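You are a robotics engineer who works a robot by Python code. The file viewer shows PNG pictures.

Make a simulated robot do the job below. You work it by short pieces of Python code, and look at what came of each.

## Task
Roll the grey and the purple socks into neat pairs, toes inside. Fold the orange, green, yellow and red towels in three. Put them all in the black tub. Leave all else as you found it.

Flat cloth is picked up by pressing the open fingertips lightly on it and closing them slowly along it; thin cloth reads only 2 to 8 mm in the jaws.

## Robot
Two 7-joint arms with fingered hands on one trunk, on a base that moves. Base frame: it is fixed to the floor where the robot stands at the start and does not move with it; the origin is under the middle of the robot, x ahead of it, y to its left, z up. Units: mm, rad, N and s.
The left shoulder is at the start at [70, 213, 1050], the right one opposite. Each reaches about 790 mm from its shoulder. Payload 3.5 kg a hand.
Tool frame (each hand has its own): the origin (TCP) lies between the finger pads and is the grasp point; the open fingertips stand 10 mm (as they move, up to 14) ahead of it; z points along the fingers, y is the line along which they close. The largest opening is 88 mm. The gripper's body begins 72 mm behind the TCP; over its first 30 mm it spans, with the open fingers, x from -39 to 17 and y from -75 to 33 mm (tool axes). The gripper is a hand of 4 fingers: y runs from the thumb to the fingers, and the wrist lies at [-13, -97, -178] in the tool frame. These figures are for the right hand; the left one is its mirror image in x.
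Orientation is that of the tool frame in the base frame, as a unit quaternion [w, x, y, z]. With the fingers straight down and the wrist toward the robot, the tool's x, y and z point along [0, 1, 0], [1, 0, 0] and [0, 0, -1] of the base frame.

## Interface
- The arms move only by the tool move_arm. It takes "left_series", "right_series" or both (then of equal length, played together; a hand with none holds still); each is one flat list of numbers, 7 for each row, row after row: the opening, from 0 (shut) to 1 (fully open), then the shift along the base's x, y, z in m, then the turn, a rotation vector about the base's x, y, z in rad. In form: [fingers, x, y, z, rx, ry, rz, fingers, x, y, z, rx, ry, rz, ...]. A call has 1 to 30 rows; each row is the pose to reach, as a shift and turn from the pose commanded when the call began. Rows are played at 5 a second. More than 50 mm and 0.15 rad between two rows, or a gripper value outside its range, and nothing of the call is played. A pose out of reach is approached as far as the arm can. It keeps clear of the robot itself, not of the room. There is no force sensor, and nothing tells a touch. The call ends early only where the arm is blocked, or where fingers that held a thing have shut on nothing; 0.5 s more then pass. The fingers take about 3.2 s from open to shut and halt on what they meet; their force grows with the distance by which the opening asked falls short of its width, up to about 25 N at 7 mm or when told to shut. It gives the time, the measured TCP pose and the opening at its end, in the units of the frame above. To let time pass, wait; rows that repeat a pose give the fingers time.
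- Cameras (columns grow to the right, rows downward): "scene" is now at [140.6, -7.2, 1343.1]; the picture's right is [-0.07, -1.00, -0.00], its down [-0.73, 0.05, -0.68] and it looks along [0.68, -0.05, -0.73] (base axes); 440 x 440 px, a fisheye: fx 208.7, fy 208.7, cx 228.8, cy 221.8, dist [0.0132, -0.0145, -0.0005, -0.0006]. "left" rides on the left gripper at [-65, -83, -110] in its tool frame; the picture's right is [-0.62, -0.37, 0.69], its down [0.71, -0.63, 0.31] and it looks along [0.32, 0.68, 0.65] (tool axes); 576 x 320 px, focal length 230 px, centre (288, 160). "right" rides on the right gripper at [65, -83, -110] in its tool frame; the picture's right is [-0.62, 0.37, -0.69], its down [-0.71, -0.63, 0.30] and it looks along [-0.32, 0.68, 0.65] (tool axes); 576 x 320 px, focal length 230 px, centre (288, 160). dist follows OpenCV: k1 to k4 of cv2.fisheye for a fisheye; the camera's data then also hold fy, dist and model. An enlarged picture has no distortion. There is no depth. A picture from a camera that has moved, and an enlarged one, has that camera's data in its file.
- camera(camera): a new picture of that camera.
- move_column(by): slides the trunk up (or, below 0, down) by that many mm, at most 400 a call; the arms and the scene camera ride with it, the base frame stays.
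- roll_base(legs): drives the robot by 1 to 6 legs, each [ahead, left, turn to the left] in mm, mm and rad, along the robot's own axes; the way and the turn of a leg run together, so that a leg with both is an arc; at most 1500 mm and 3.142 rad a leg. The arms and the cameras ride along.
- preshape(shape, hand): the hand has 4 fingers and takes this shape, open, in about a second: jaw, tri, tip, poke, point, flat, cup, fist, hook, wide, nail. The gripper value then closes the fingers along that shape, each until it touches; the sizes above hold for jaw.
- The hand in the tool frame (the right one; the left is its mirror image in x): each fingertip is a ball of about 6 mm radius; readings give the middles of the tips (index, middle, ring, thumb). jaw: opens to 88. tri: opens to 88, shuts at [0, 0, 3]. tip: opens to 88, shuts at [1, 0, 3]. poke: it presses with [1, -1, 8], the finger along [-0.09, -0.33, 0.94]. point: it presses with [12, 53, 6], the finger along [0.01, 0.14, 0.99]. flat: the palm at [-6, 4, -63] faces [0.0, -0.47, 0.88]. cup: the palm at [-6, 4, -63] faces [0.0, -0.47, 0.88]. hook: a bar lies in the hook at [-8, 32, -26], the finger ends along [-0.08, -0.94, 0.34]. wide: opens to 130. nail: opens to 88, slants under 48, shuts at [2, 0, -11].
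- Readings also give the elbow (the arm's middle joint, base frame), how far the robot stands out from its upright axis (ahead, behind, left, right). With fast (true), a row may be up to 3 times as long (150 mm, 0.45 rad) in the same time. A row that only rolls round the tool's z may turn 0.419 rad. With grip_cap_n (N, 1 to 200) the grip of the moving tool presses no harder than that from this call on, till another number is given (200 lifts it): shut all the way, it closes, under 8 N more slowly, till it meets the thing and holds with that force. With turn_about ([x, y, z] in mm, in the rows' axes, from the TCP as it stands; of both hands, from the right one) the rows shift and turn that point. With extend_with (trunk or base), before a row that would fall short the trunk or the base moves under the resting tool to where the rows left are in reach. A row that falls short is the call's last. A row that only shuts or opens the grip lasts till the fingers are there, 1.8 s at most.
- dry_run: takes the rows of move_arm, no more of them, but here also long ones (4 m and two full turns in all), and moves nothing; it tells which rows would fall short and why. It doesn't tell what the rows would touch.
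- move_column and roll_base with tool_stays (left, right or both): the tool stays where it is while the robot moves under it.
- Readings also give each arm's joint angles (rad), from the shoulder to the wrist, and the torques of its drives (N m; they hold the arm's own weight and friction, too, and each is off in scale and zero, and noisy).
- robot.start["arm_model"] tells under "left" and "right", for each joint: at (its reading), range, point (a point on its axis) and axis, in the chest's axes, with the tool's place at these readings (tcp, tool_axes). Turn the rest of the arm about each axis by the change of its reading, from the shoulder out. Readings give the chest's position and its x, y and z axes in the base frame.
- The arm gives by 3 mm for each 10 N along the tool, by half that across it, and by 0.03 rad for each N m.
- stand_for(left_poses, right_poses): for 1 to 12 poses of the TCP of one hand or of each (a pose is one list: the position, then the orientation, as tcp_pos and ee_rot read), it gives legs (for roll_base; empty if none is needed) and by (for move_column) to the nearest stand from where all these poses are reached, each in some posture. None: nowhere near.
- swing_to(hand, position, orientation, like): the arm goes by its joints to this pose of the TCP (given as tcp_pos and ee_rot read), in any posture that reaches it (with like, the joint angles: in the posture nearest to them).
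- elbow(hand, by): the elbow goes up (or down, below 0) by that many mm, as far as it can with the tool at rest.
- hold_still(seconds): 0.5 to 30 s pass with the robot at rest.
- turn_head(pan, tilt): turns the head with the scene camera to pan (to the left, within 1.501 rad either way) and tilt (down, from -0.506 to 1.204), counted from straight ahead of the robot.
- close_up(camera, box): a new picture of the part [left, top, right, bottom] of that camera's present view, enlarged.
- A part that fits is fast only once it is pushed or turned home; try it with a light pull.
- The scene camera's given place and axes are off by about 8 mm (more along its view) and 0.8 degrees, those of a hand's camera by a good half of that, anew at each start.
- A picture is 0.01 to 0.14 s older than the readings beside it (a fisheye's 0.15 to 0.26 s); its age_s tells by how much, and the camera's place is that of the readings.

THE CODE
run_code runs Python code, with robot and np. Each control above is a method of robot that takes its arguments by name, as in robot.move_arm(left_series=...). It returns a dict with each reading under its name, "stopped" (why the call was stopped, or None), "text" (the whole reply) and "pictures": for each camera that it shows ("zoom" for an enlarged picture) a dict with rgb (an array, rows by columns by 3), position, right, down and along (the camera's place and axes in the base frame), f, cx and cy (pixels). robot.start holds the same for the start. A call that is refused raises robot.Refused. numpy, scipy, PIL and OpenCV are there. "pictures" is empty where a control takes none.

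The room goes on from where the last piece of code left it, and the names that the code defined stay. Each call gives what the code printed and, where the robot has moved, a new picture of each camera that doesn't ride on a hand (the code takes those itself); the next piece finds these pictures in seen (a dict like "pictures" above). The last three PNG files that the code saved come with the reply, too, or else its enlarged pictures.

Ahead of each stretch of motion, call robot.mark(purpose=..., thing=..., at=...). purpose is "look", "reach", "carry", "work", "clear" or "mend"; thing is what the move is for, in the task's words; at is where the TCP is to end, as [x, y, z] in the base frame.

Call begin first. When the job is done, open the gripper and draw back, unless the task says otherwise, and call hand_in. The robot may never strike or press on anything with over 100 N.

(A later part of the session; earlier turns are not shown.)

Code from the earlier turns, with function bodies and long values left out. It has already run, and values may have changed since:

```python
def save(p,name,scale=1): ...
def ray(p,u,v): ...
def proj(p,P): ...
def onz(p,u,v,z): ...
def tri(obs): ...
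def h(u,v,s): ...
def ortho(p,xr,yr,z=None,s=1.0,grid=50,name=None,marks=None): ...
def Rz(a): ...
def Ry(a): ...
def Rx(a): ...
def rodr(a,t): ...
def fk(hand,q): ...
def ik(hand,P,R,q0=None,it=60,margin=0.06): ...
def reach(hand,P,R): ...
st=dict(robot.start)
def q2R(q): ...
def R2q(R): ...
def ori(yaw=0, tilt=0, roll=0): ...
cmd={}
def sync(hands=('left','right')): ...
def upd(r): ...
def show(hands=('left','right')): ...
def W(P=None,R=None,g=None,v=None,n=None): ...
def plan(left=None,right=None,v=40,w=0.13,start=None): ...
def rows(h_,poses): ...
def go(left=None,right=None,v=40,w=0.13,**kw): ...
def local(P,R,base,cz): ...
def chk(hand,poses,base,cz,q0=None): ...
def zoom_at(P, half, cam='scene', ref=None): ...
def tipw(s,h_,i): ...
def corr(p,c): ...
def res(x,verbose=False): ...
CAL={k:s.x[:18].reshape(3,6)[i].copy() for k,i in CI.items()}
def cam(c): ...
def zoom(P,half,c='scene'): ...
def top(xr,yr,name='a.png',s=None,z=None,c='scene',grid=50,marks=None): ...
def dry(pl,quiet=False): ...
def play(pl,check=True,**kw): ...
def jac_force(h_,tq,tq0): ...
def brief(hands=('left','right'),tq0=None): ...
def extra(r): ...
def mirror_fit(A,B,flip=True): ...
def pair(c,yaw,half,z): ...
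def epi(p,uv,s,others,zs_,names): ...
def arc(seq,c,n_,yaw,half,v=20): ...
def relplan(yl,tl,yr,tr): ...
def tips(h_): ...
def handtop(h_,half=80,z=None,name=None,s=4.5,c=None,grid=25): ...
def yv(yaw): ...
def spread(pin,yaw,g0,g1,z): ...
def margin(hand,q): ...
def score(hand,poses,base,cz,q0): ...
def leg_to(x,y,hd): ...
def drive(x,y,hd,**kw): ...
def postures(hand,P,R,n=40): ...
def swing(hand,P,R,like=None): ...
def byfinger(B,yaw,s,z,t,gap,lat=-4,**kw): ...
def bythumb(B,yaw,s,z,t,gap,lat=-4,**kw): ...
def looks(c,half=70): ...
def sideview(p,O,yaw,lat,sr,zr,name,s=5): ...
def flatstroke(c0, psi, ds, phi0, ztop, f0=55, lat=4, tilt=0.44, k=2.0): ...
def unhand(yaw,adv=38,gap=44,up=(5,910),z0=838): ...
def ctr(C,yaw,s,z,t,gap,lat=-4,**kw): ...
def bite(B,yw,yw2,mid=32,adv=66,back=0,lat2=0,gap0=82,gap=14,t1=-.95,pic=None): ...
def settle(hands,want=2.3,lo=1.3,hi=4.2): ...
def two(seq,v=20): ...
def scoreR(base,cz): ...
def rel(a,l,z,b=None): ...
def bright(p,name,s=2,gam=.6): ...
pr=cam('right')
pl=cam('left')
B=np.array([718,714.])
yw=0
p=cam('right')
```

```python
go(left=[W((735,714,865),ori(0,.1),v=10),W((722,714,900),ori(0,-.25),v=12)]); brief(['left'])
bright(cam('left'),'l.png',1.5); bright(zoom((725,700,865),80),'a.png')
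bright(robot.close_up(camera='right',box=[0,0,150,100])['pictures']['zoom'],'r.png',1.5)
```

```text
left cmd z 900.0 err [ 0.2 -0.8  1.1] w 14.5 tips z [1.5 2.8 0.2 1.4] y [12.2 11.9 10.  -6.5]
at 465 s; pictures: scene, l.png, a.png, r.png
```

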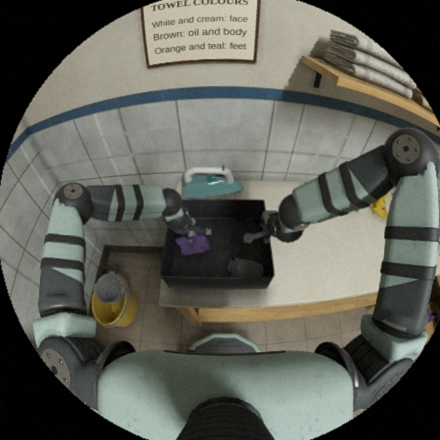

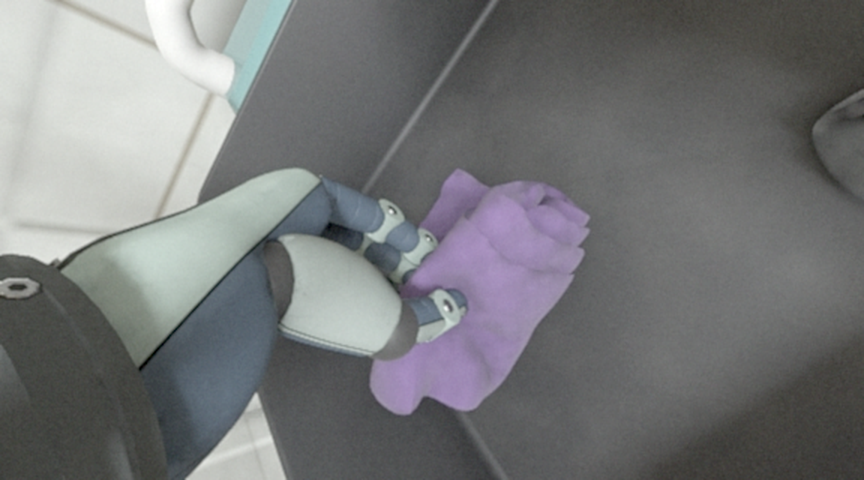

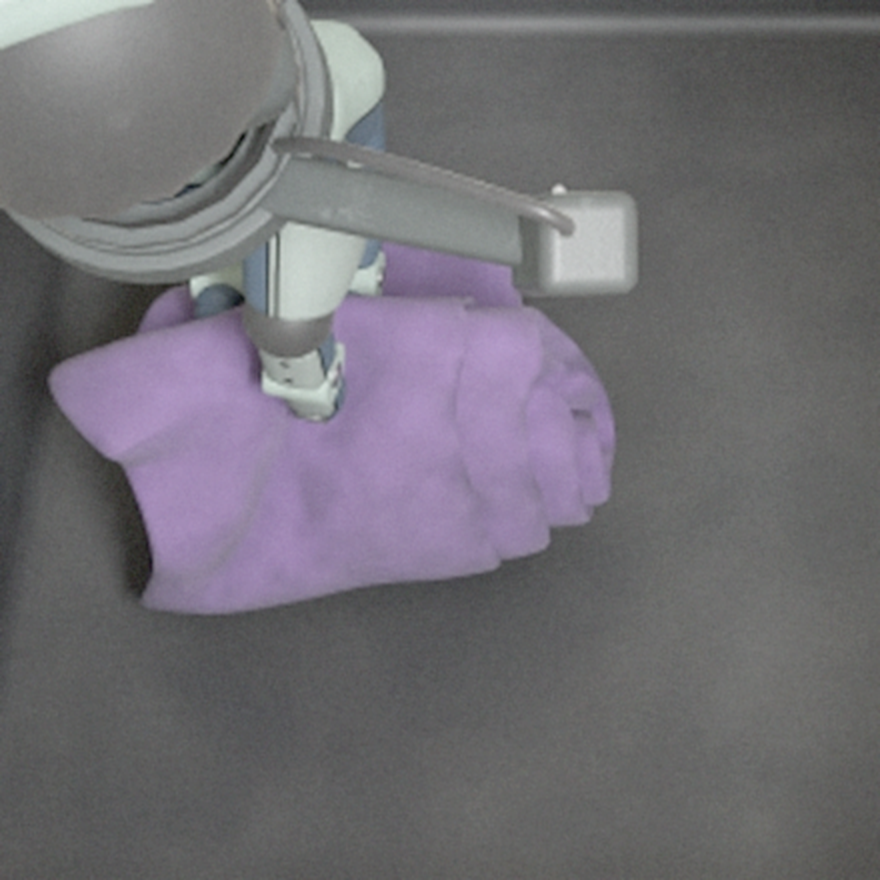

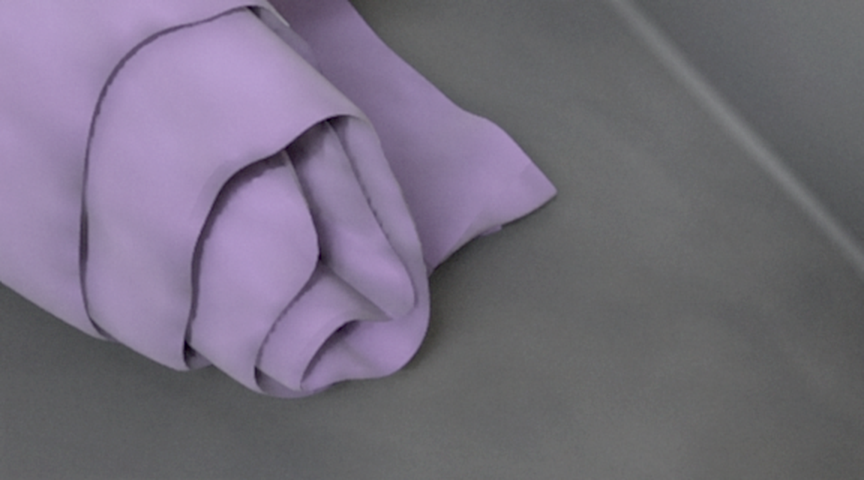

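```python
go(left=[W((628,714,900),ori(0,-.45),v=16),W((650,714,892),ori(0,-.72),v=10),W((674,714,874),ori(0,-.95),v=10),W((688,714,858),ori(0,-1.08),v=10)]); brief(['left'])
bright(cam('left'),'l.png',1.5); bright(zoom((660,700,850),80),'a.png')
bright(robot.close_up(camera='right',box=[0,50,150,170])['pictures']['zoom'],'r.png',1.5)
```

```text
left cmd z 858.0 err [-0.4 -0.8  1.7] w 12.3 tips z [2.2 2.1 0.3 1.4] y [10.8 11.   8.4 -6.5]
at 470 s; pictures: scene, l.png, a.png, r.png
```

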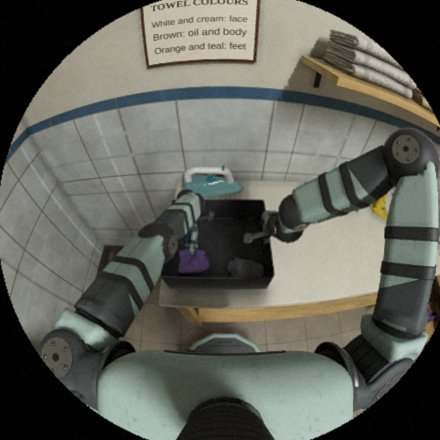

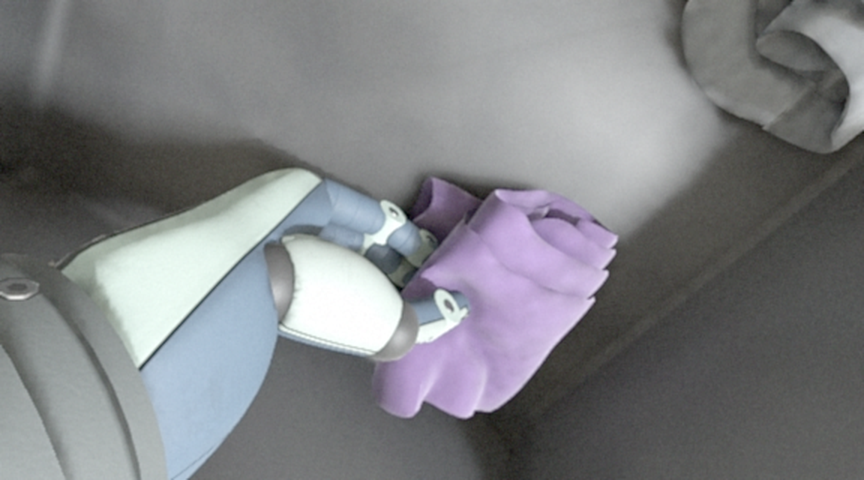

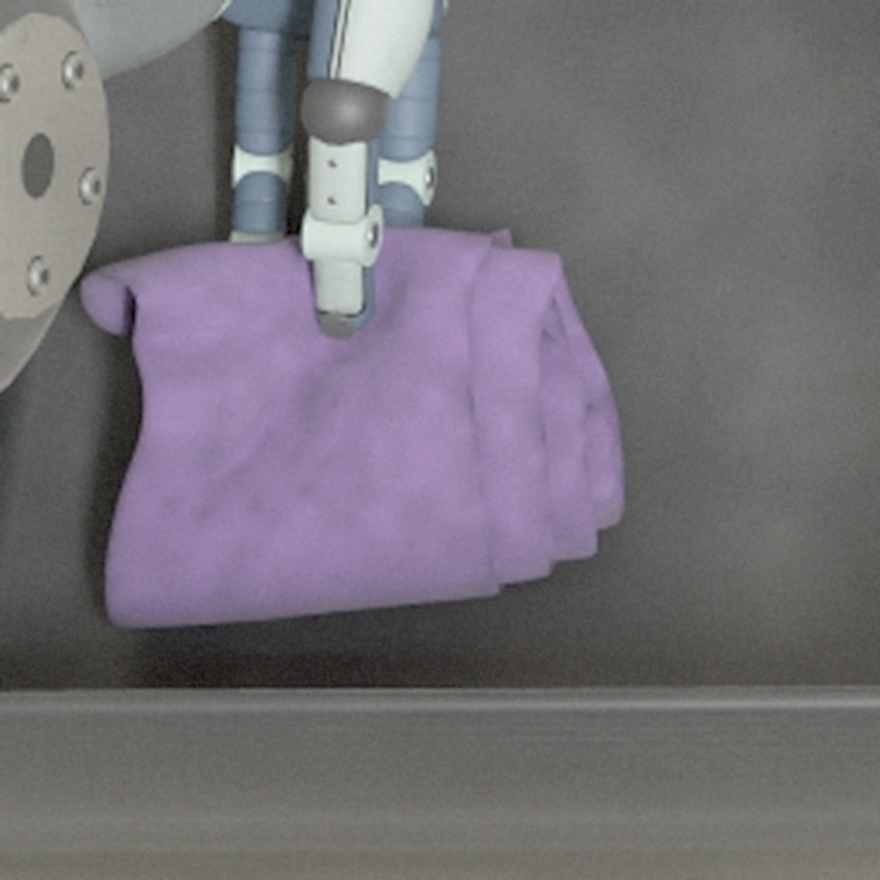

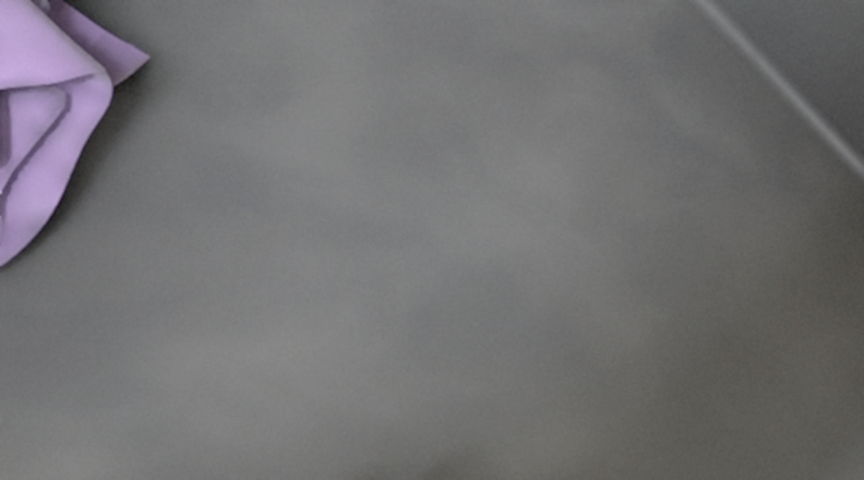

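```python
go(left=[W((652,714,857),ori(0,-1.05),v=12)])
robot.mark(purpose='clear',thing='purple sock roll',at=[690,700,1000])
go(left=[W((657,714,859),ori(0,-.85),36/88,n=5),W((668,714,866),ori(0,-.55),66/88,n=5),W((676,714,900),ori(0,-.3),.75,v=14),W((690,705,1000),ori(0,-.1),.5,v=30)]); brief(['left'])
pl=cam('left'); pl['rgb']=(255*(pl['rgb']/255.)**.6).astype(np.uint8); ortho(pl,(550,730),(620,800),z=835,s=4.5,grid=25,name='l.png')
bright(zoom((640,620,840),140),'a.png')
bright(robot.close_up(camera='left',box=[330,170,576,320])['pictures']['zoom'],'l2.png',2)
```

```text
left cmd z 1000.0 err [-0.4 -0.3  2.2] w 43.4 tips z [2.6 2.8 1.7 2.5] y [ 28.   28.2  28.5 -27.5]
at 475 s; pictures: scene, l.png, a.png, l2.png
```

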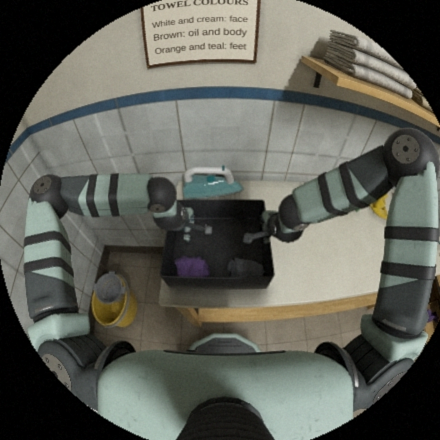

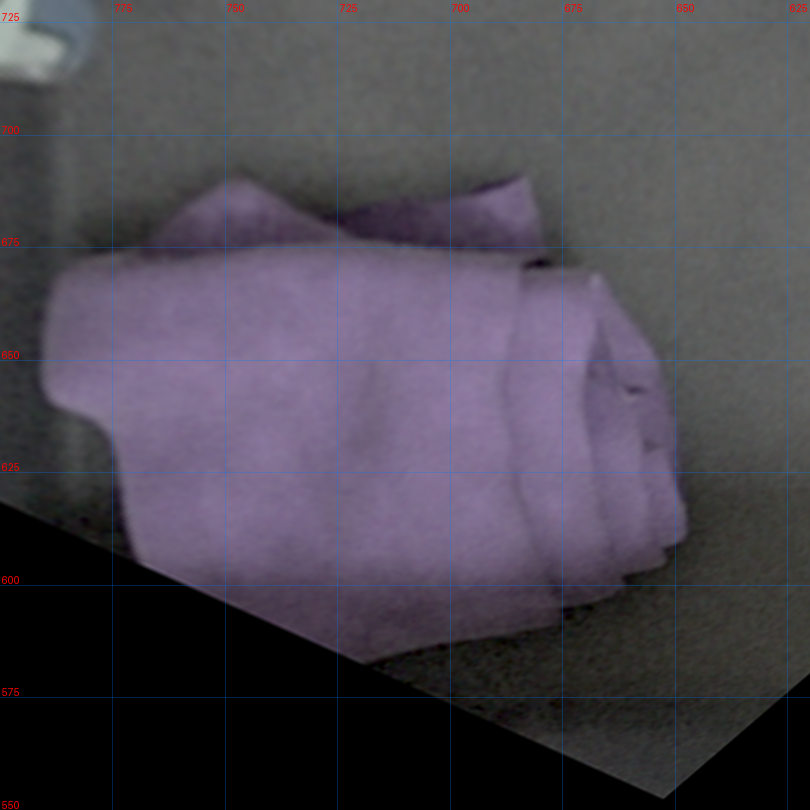

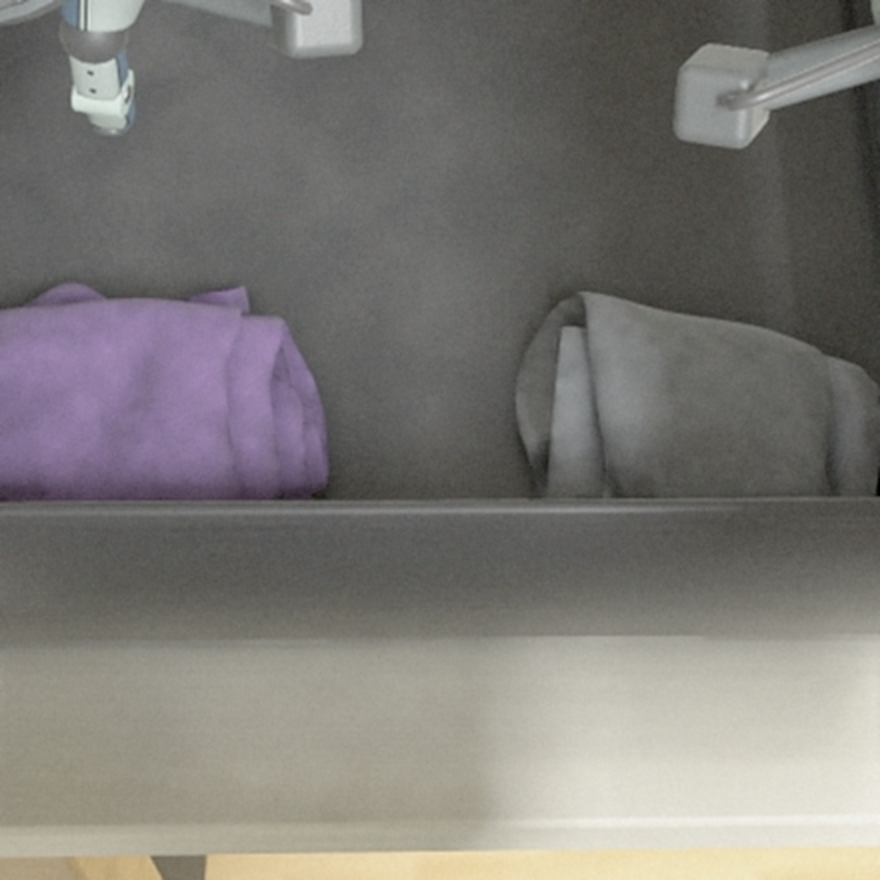

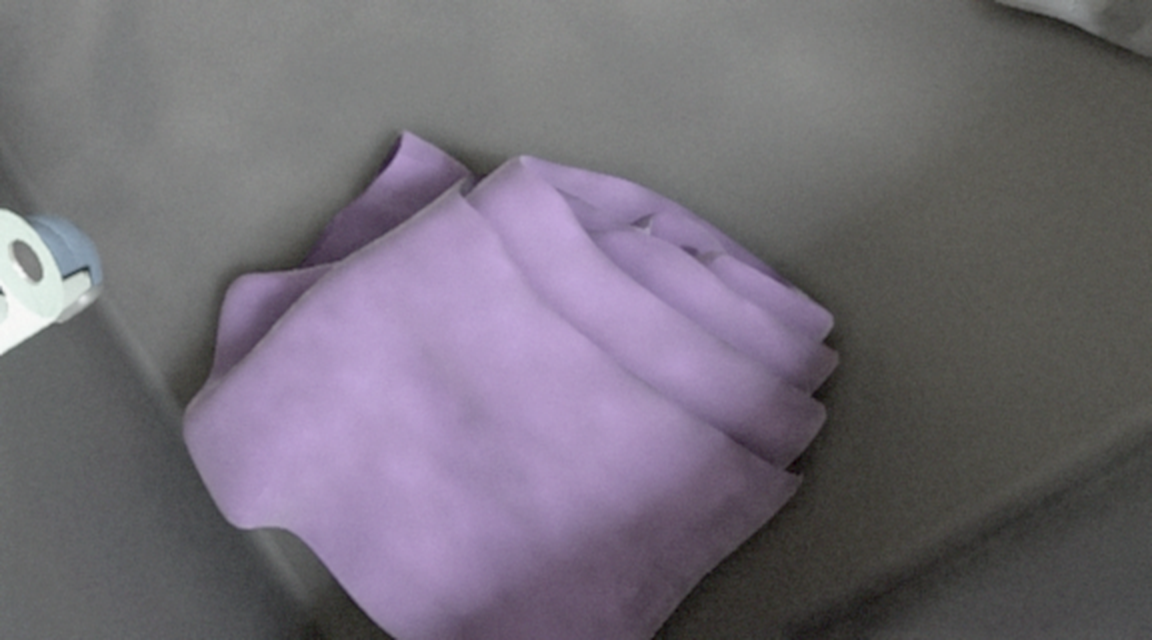

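```python
robot.mark(purpose='reach',thing='orange towel',at=[960,130,850])
go(left=[W((680,830,1000),ori(-.1,.15),.3,v=35)],right=[W((680,350,1000),ori(.1,.15),.3,v=35)])
def drive(x,y,hd,**kw):
    r=upd(robot.roll_base(legs=[leg_to(x,y,hd)],**kw)); ex=extra(r)
    if ex or r['stopped']: print('MSG',ex,r['stopped'])
    sync(); print('base',st['robot x, y, heading'])
drive(255,60,0)
print(cmd['left'][0],cmd['right'][0])
p=top((880,1180),(-150,250),'t.png',grid=25); save(zoom((1020,130,835),95),'a.png',2); save(zoom((1020,-40,835),95),'b.png',2)
```

```text
base [259.1, 55.4, -0.005]
[ 730.4  291.6 1001.4] [ 723.5 -186.9  999.9]
at 480 s; pictures: scene, t.png, a.png, b.png
```

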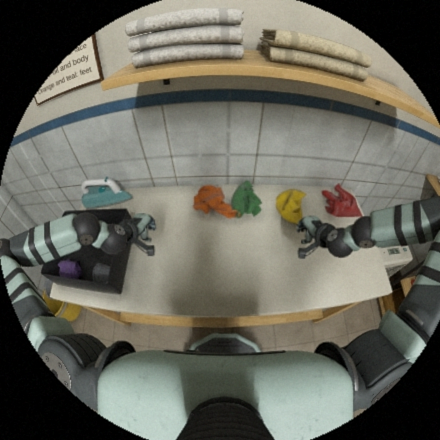

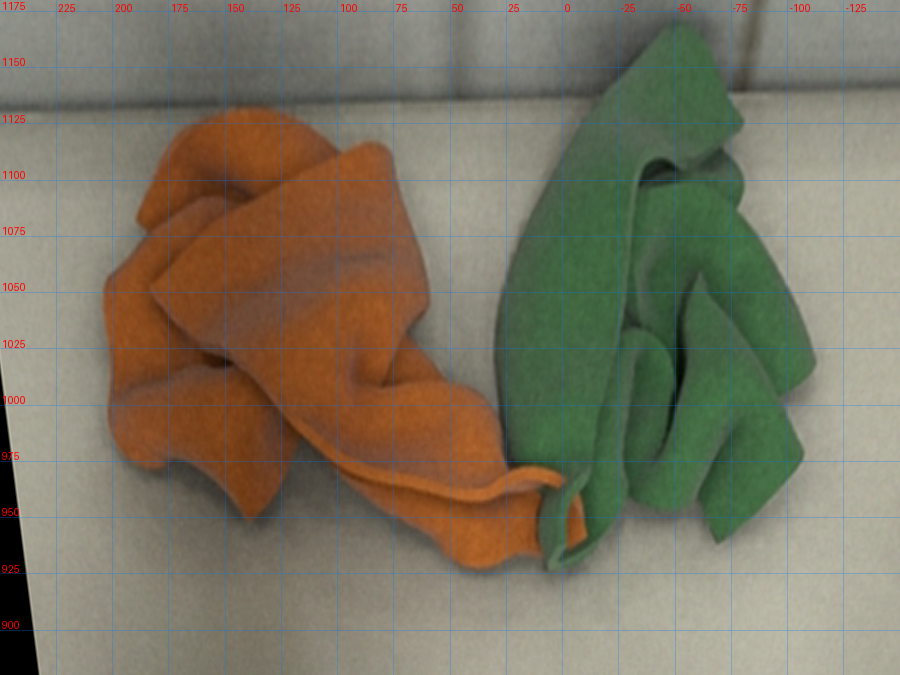

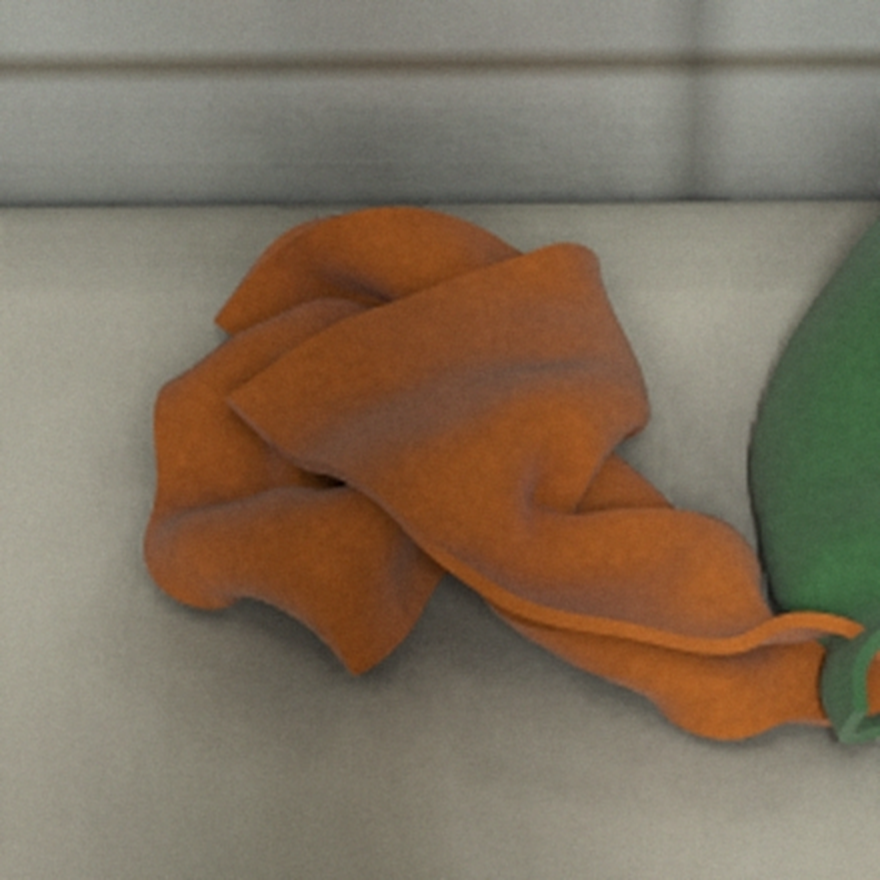

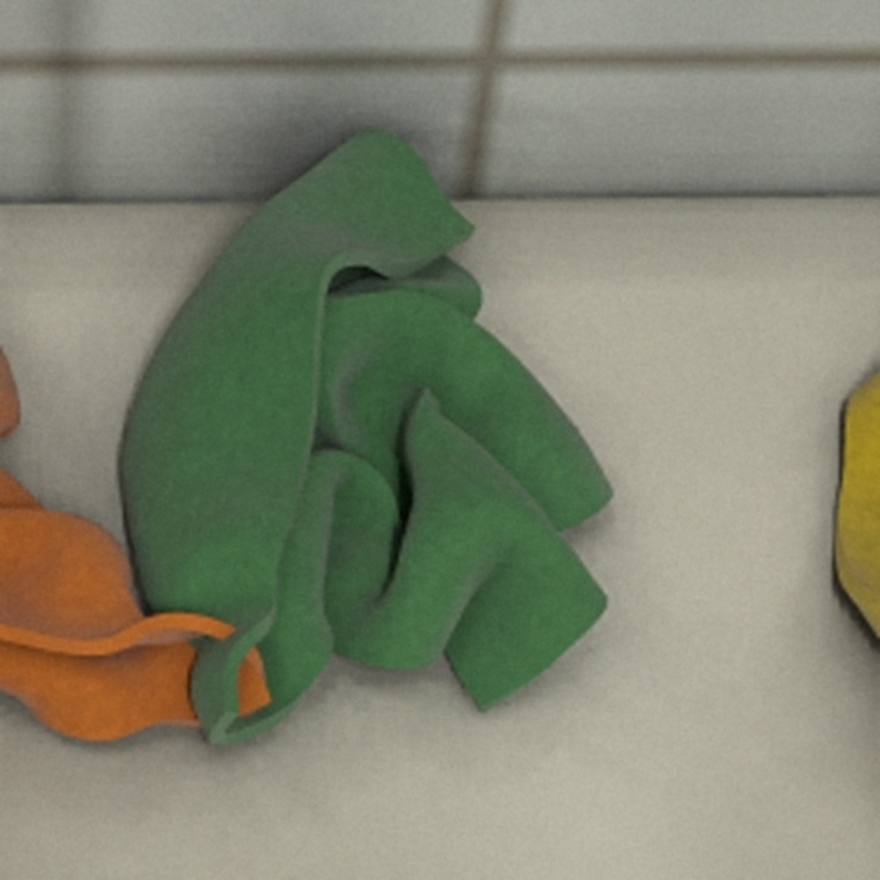

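```python
save(zoom((955,15,835),45),'a.png',2)
def hz(h_,P,half=(80,45),name=None,s=2):
    p=cam(h_); u,v=proj(p,np.array(P,float))
    if not(np.isfinite(u) and -20<u<600 and -20<v<340): print(h_,'out of view',u,v); return None
    u=int(np.clip(u,half[0],576-half[0]));v=int(np.clip(v,half[1],320-half[1]))
    q=corr(robot.close_up(camera=h_,box=[u-half[0],v-half[1],u+half[0],v+half[1]])['pictures']['zoom'],CAL[h_]); save(q,name or h_[0]+'.png',s); return q
ql=hz('left',(1010,70,835),(72,40)); qr=hz('right',(1010,30,835),(72,40))
```

```text
at 480 s; pictures: a.png, l.png, r.png
```

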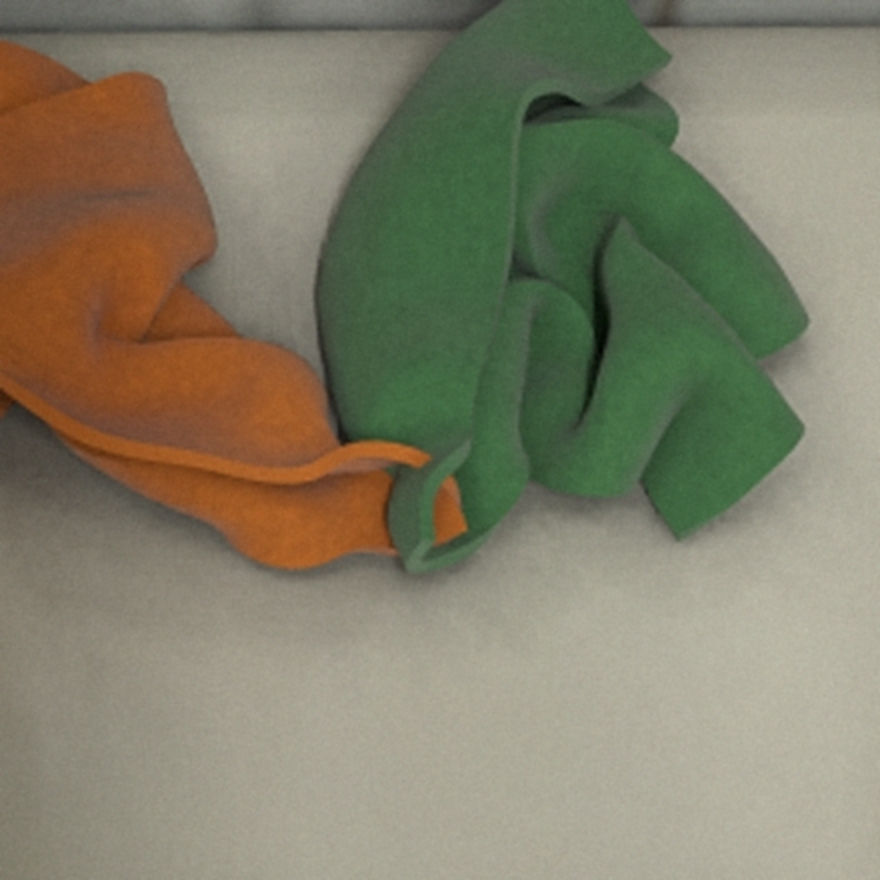

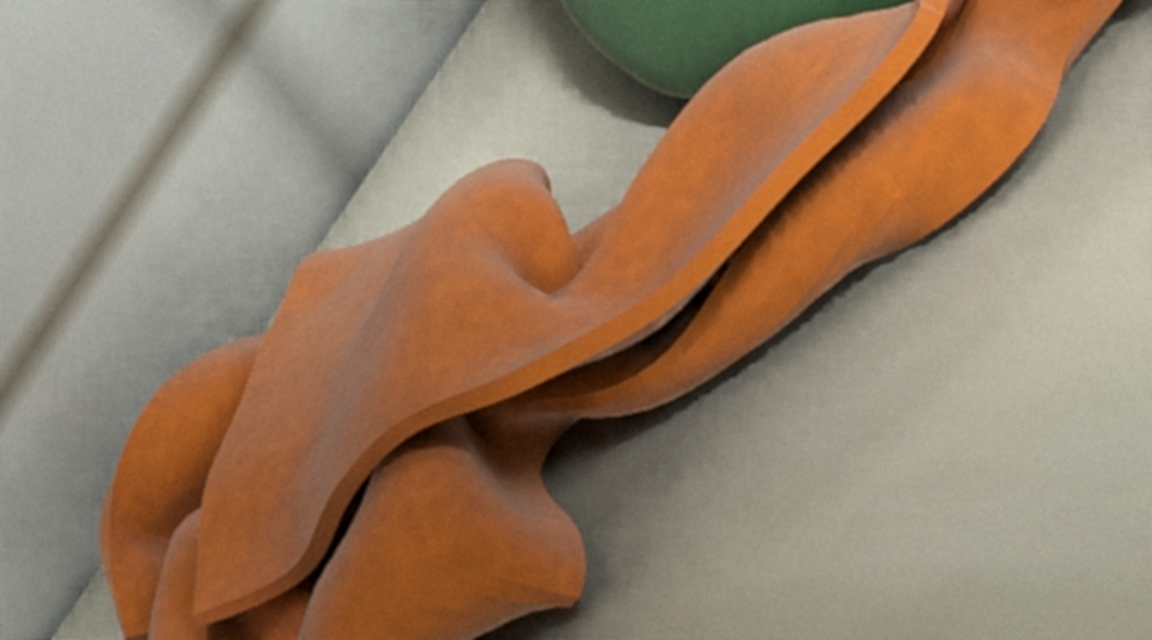

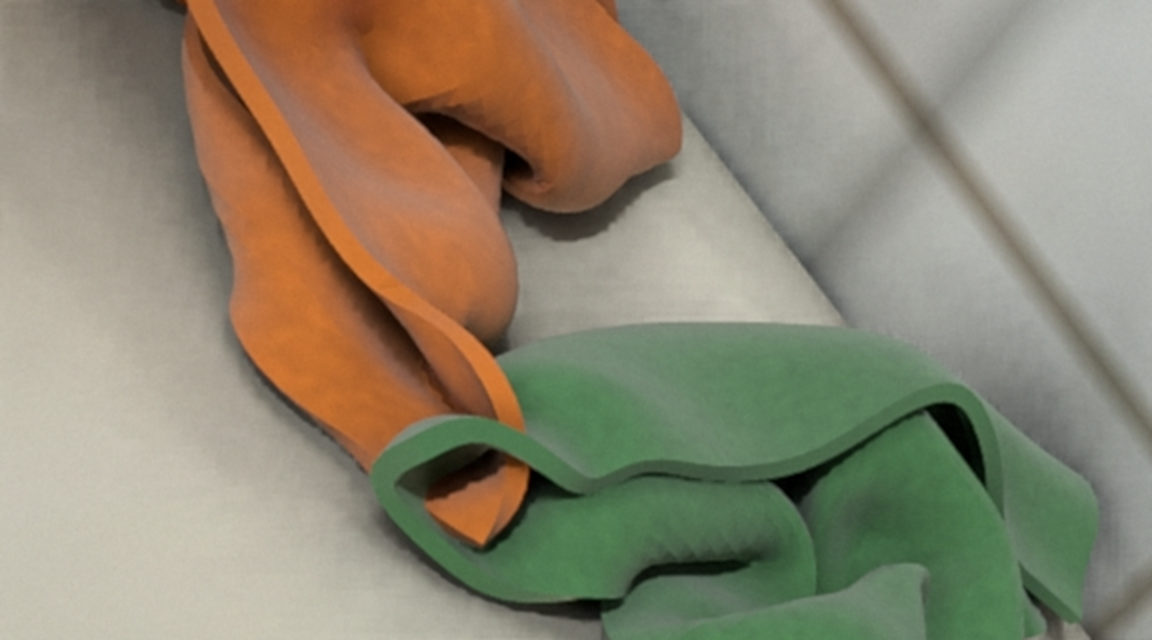

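```python
ps=zoom((1020,130,835),95); 
print('C',tri([(ps,*h(358,672,2)),(ql,*h(578,603,2))]))
print('A',tri([(ps,*h(229,402,2)),(ql,*h(196,618,2))]))
pb=zoom((955,15,835),45)
print('B',tri([(pb,*h(466,530,2)),(qr,*h(481,543,2))]))
ql2=hz('left',(975,160,830),(54,30))
b=st['robot x, y, heading']
for t in (0,.1,.2,.3):
    print(t,chk('left',[((965,141,832),ori(.25,t))],b,1260),chk('left',[((965,141,832),ori(.25,t))],(280,-20,0),1260),chk('left',[((965,141,832),ori(.25,t))],b,1160))
```

```text
C (array([942.2, 138. , 831.2]), [1.0, 1.0])
A (array([1016.9,  176.6,  857. ]), [0.8, 0.8])
B (array([939.6, -11.1, 823.9]), [1.2, 1.2])
0 [0.074] [0.001] [0.002]
0.1 [0.026] [0.0] [0.001]
0.2 [0.002] [0.001] [0.0]
0.3 [0.002] [0.0] [0.001]
at 480 s; pictures: l.png
```

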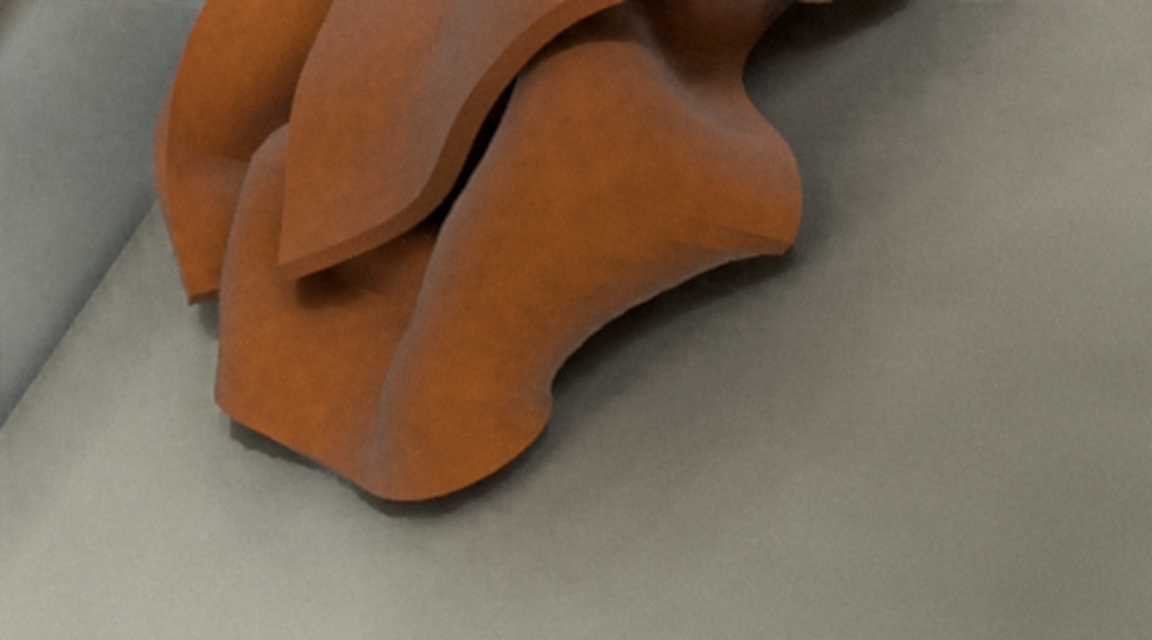

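```python
robot.mark(purpose='reach',thing='green towel (corner)',at=[955,-75,832])
go(right=[W((905,-135,935),ori(.15,.25),.3,v=35)]); brief(['right'])
qr=hz('right',(990,-60,835),(108,60)); pr=cam('right')
ps=zoom((1020,-40,835),95); save(ps,'a.png',2)
```

```text
right cmd z 935.0 err [-0.3 -1.2  0. ] w 27.8 tips z [2.7 3.3 0.  2.1] y [ 18.6  18.9  19.  -20.1]
at 482 s; pictures: scene, r.png, a.png
```

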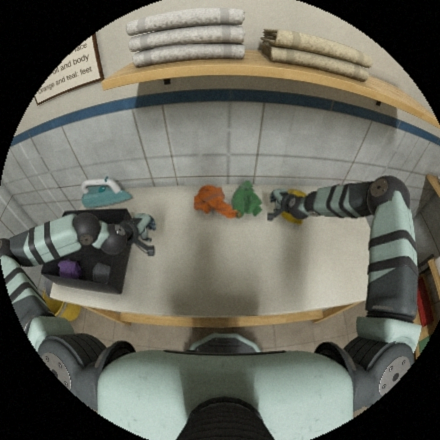

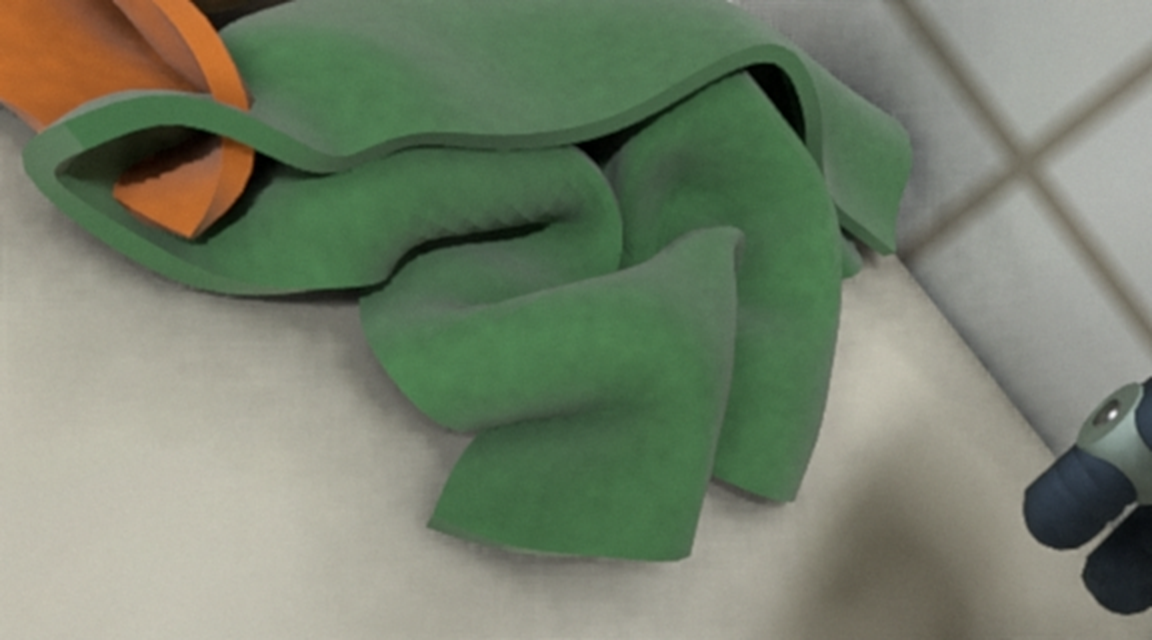

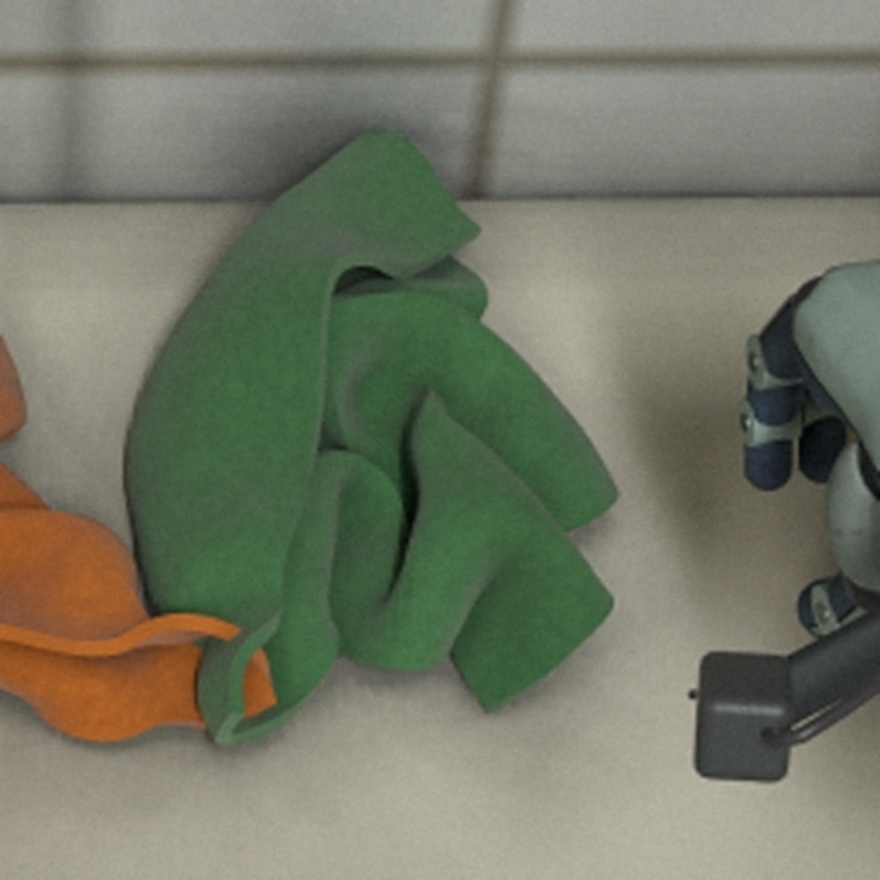

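```python
print('E',tri([(ps,*h(488,712,2)),(qr,*h(428,526,2))]))
print('E2',tri([(ps,*h(613,603,2)),(qr,*h(691,557,2))]))
print('E3',tri([(ps,*h(452,652,2)),(qr,*h(477,436,2))]))
print('tip',tri([(ps,*h(432,392,2)),(qr,*h(740,232,2))]))
print('G',tri([(ps,*h(225,742,2)),(qr,*h(25,160,2))]))
print('valley',tri([(ps,*h(505,565,2)),(qr,*h(620,402,2))]))
b=st['robot x, y, heading']
for t in (0,.1,.2,.3): print(t,chk('right',[((958,-73,832),ori(-.1,t))],b,1260), dry(plan(right=[W((958,-73,832),ori(-.1,t))]),True))
```

```text
E (array([952.9, -75.3, 803.1]), [1.3, 1.3])
E2 (array([ 964.8, -108.6,  838.6]), [2.8, 2.8])
E3 (array([968.9, -65.8, 811. ]), [1.9, 1.9])
tip (array([1029.7,  -60.8,  851.8]), [1.7, 1.7])
G (array([921.8,   1.3, 830.1]), [1.5, 1.5])
valley (array([973.2, -77.6, 843.3]), [1.5, 1.5])
0 [0.002] True
0.1 [0.002] True
0.2 [0.0] True
0.3 [0.0] True
at 482 s; pictures: scene
```

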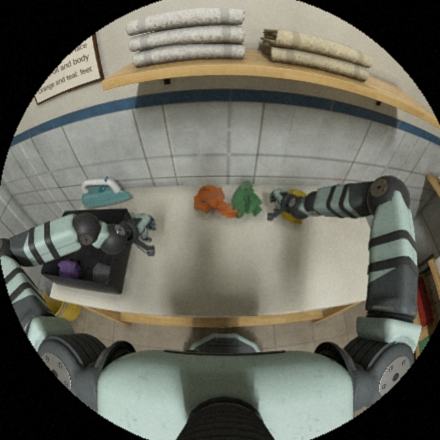

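```python
print(onz(qr,*h(428,526,2),823).round(),onz(ps,*h(488,712,2),823).round())
go(right=[W((955,-74,865),ori(-.15,.15),.3,v=25)]); brief(['right'])
handtop('right',60,z=824); save(zoom((960,-70,830),50),'a.png',2); save(cam('right'),'r2.png',1.5)
```

```text
[939. -77. 823.] [936. -72. 823.]
right cmd z 865.0 err [ 1.  -0.9 -0.9] w 27.8 tips z [2.7 3.3 0.  2.1] y [ 18.6  18.9  19.  -20.1]
at 483 s; pictures: scene, r.png, a.png, r2.png
```

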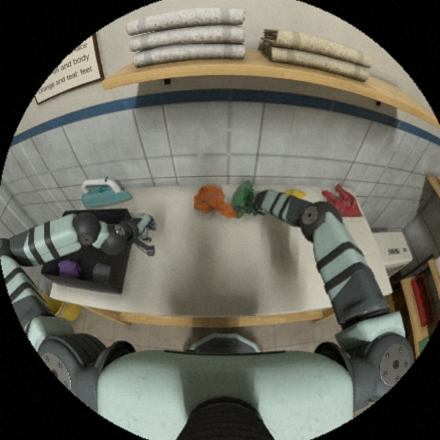

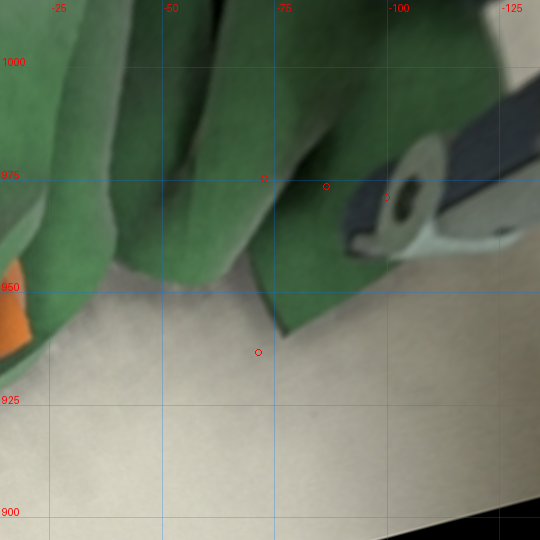

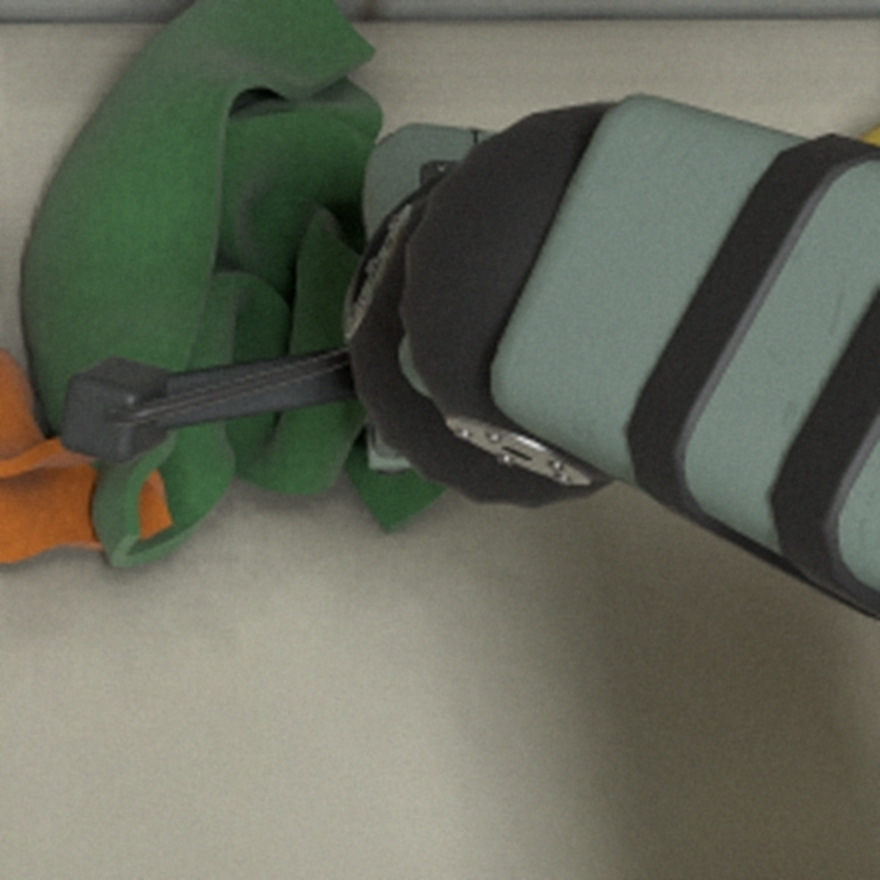

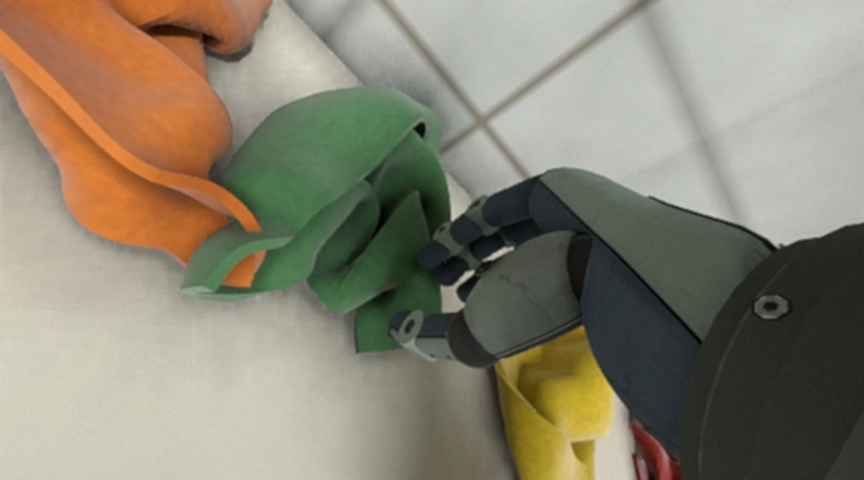

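```python
go(right=[W((959,-82,848),ori(-.15,.15),.25,v=12),W((959,-82,831.5),v=8)],grip_cap_n=10); brief(['right']); settle(['right'])
save(cam('right'),'r1.png',1.5)
go(right=[W(g=0,n=5)],grip_cap_n=12); brief(['right'])
go(right=[W(cmd['right'][0]+[-6,-2,22],v=10)]); brief(['right'])
save(cam('right'),'r2.png',1.5)
```

```text
right cmd z 831.5 err [ 2.4 -1.1  2.6] w 22.2 tips z [ 3.   3.4 -0.8  2.8] y [ 16.6  16.8  17.1 -17.1] 
right cmd z 831.5 err [ 3.  -0.5  1.4] w 13.9 tips z [ 1.7  1.6  1.4 -0.2] y [ 9.5 11.9  9.3 -2.5] 
right cmd z 853.5 err [ 1.7 -2.1 -0.6] w 8.5 tips z [3.4 1.8 0.4 0.1] y [10.1  7.9  6.  -1.9]
at 488 s; pictures: scene, r1.png, r2.png
```

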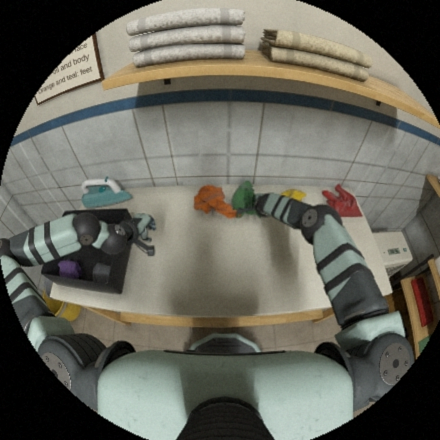

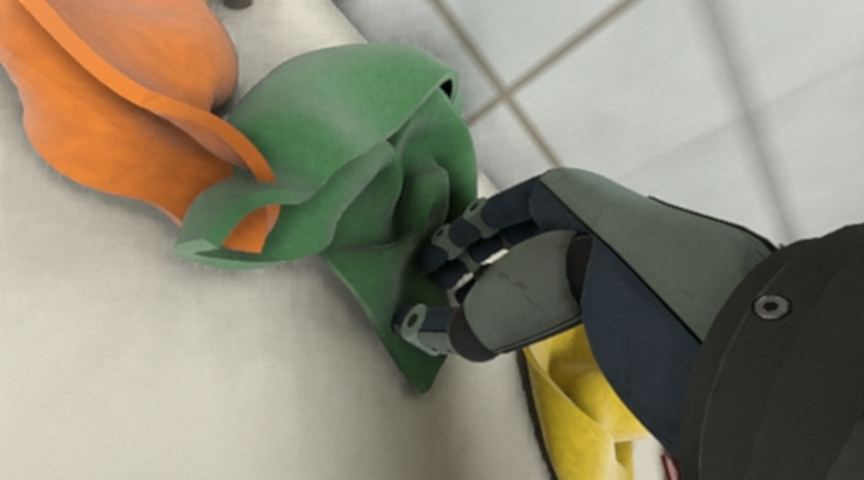

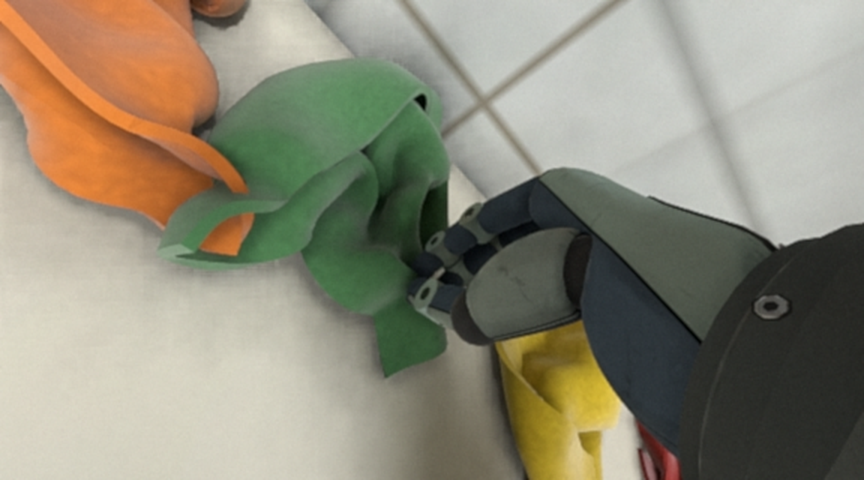

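```python
hz('right',cmd['right'][0]-[0,0,10],(72,40),'r.png'); hz('left',cmd['right'][0]-[0,0,10],(54,30),'l.png'); print(st['right_fingertips'],st['text'][:600] if 'text' in st else '')
```

```text
left out of view 480.8021533535242 -70.1588002594803
[[4.5, 10.1, 3.4], [-8.9, 7.9, 1.8], [-22.7, 6.0, 0.4], [1.2, -1.9, 0.1]] time_s: 487.9
left_tcp_pos: [730.9, 290.5, 1001.5]
left_ee_rot: [0.056, 0.741, 0.667, 0.053]
left_grip_width: 24.6
left_shape: jaw
left_fingertips: [[-5.3, 18.8, 3.0], [9.3, 18.9, 2.9], [23.1, 19.9, 0.8], [-0.5, -20.2, 3.0]]
left_joint angles: [1.81, 1.155, 1.108, 2.264, 0.761, 0.707, -0.834]
left_joint torques: [9.37, -2.2, 5.67, 0.69, -0.72, 0.37, 0.08]
left_elbow: [466.9, 527.1, 1281.7]
right_tcp_pos: [954.7, -86.1, 852.9]
right_ee_rot: [0.057, 0.757, 0.65, 0.049]
right_grip_width: 8.5
right_shape: jaw
right_fingertips: [[4.5, 10.1, 3.4], [-8.9, 7.9, 1.8], [-22.7, 6.0, 0.4], [1.2, -1.9, 0.1
at 488 s; pictures: r.png
```

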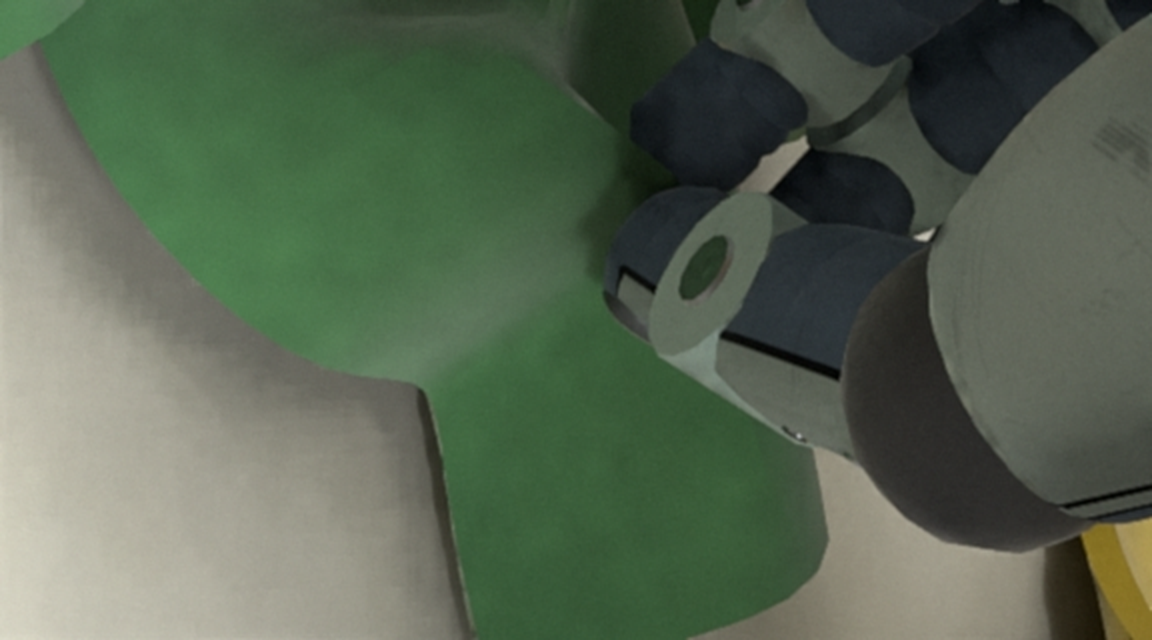

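```python
handtop('right',70,z=824,name='r.png'); save(zoom((950,-70,830),60),'a.png',2); print(cmd['right'][0])
```

```text
[953.  -84.  853.5]
at 488 s; pictures: r.png, a.png
```

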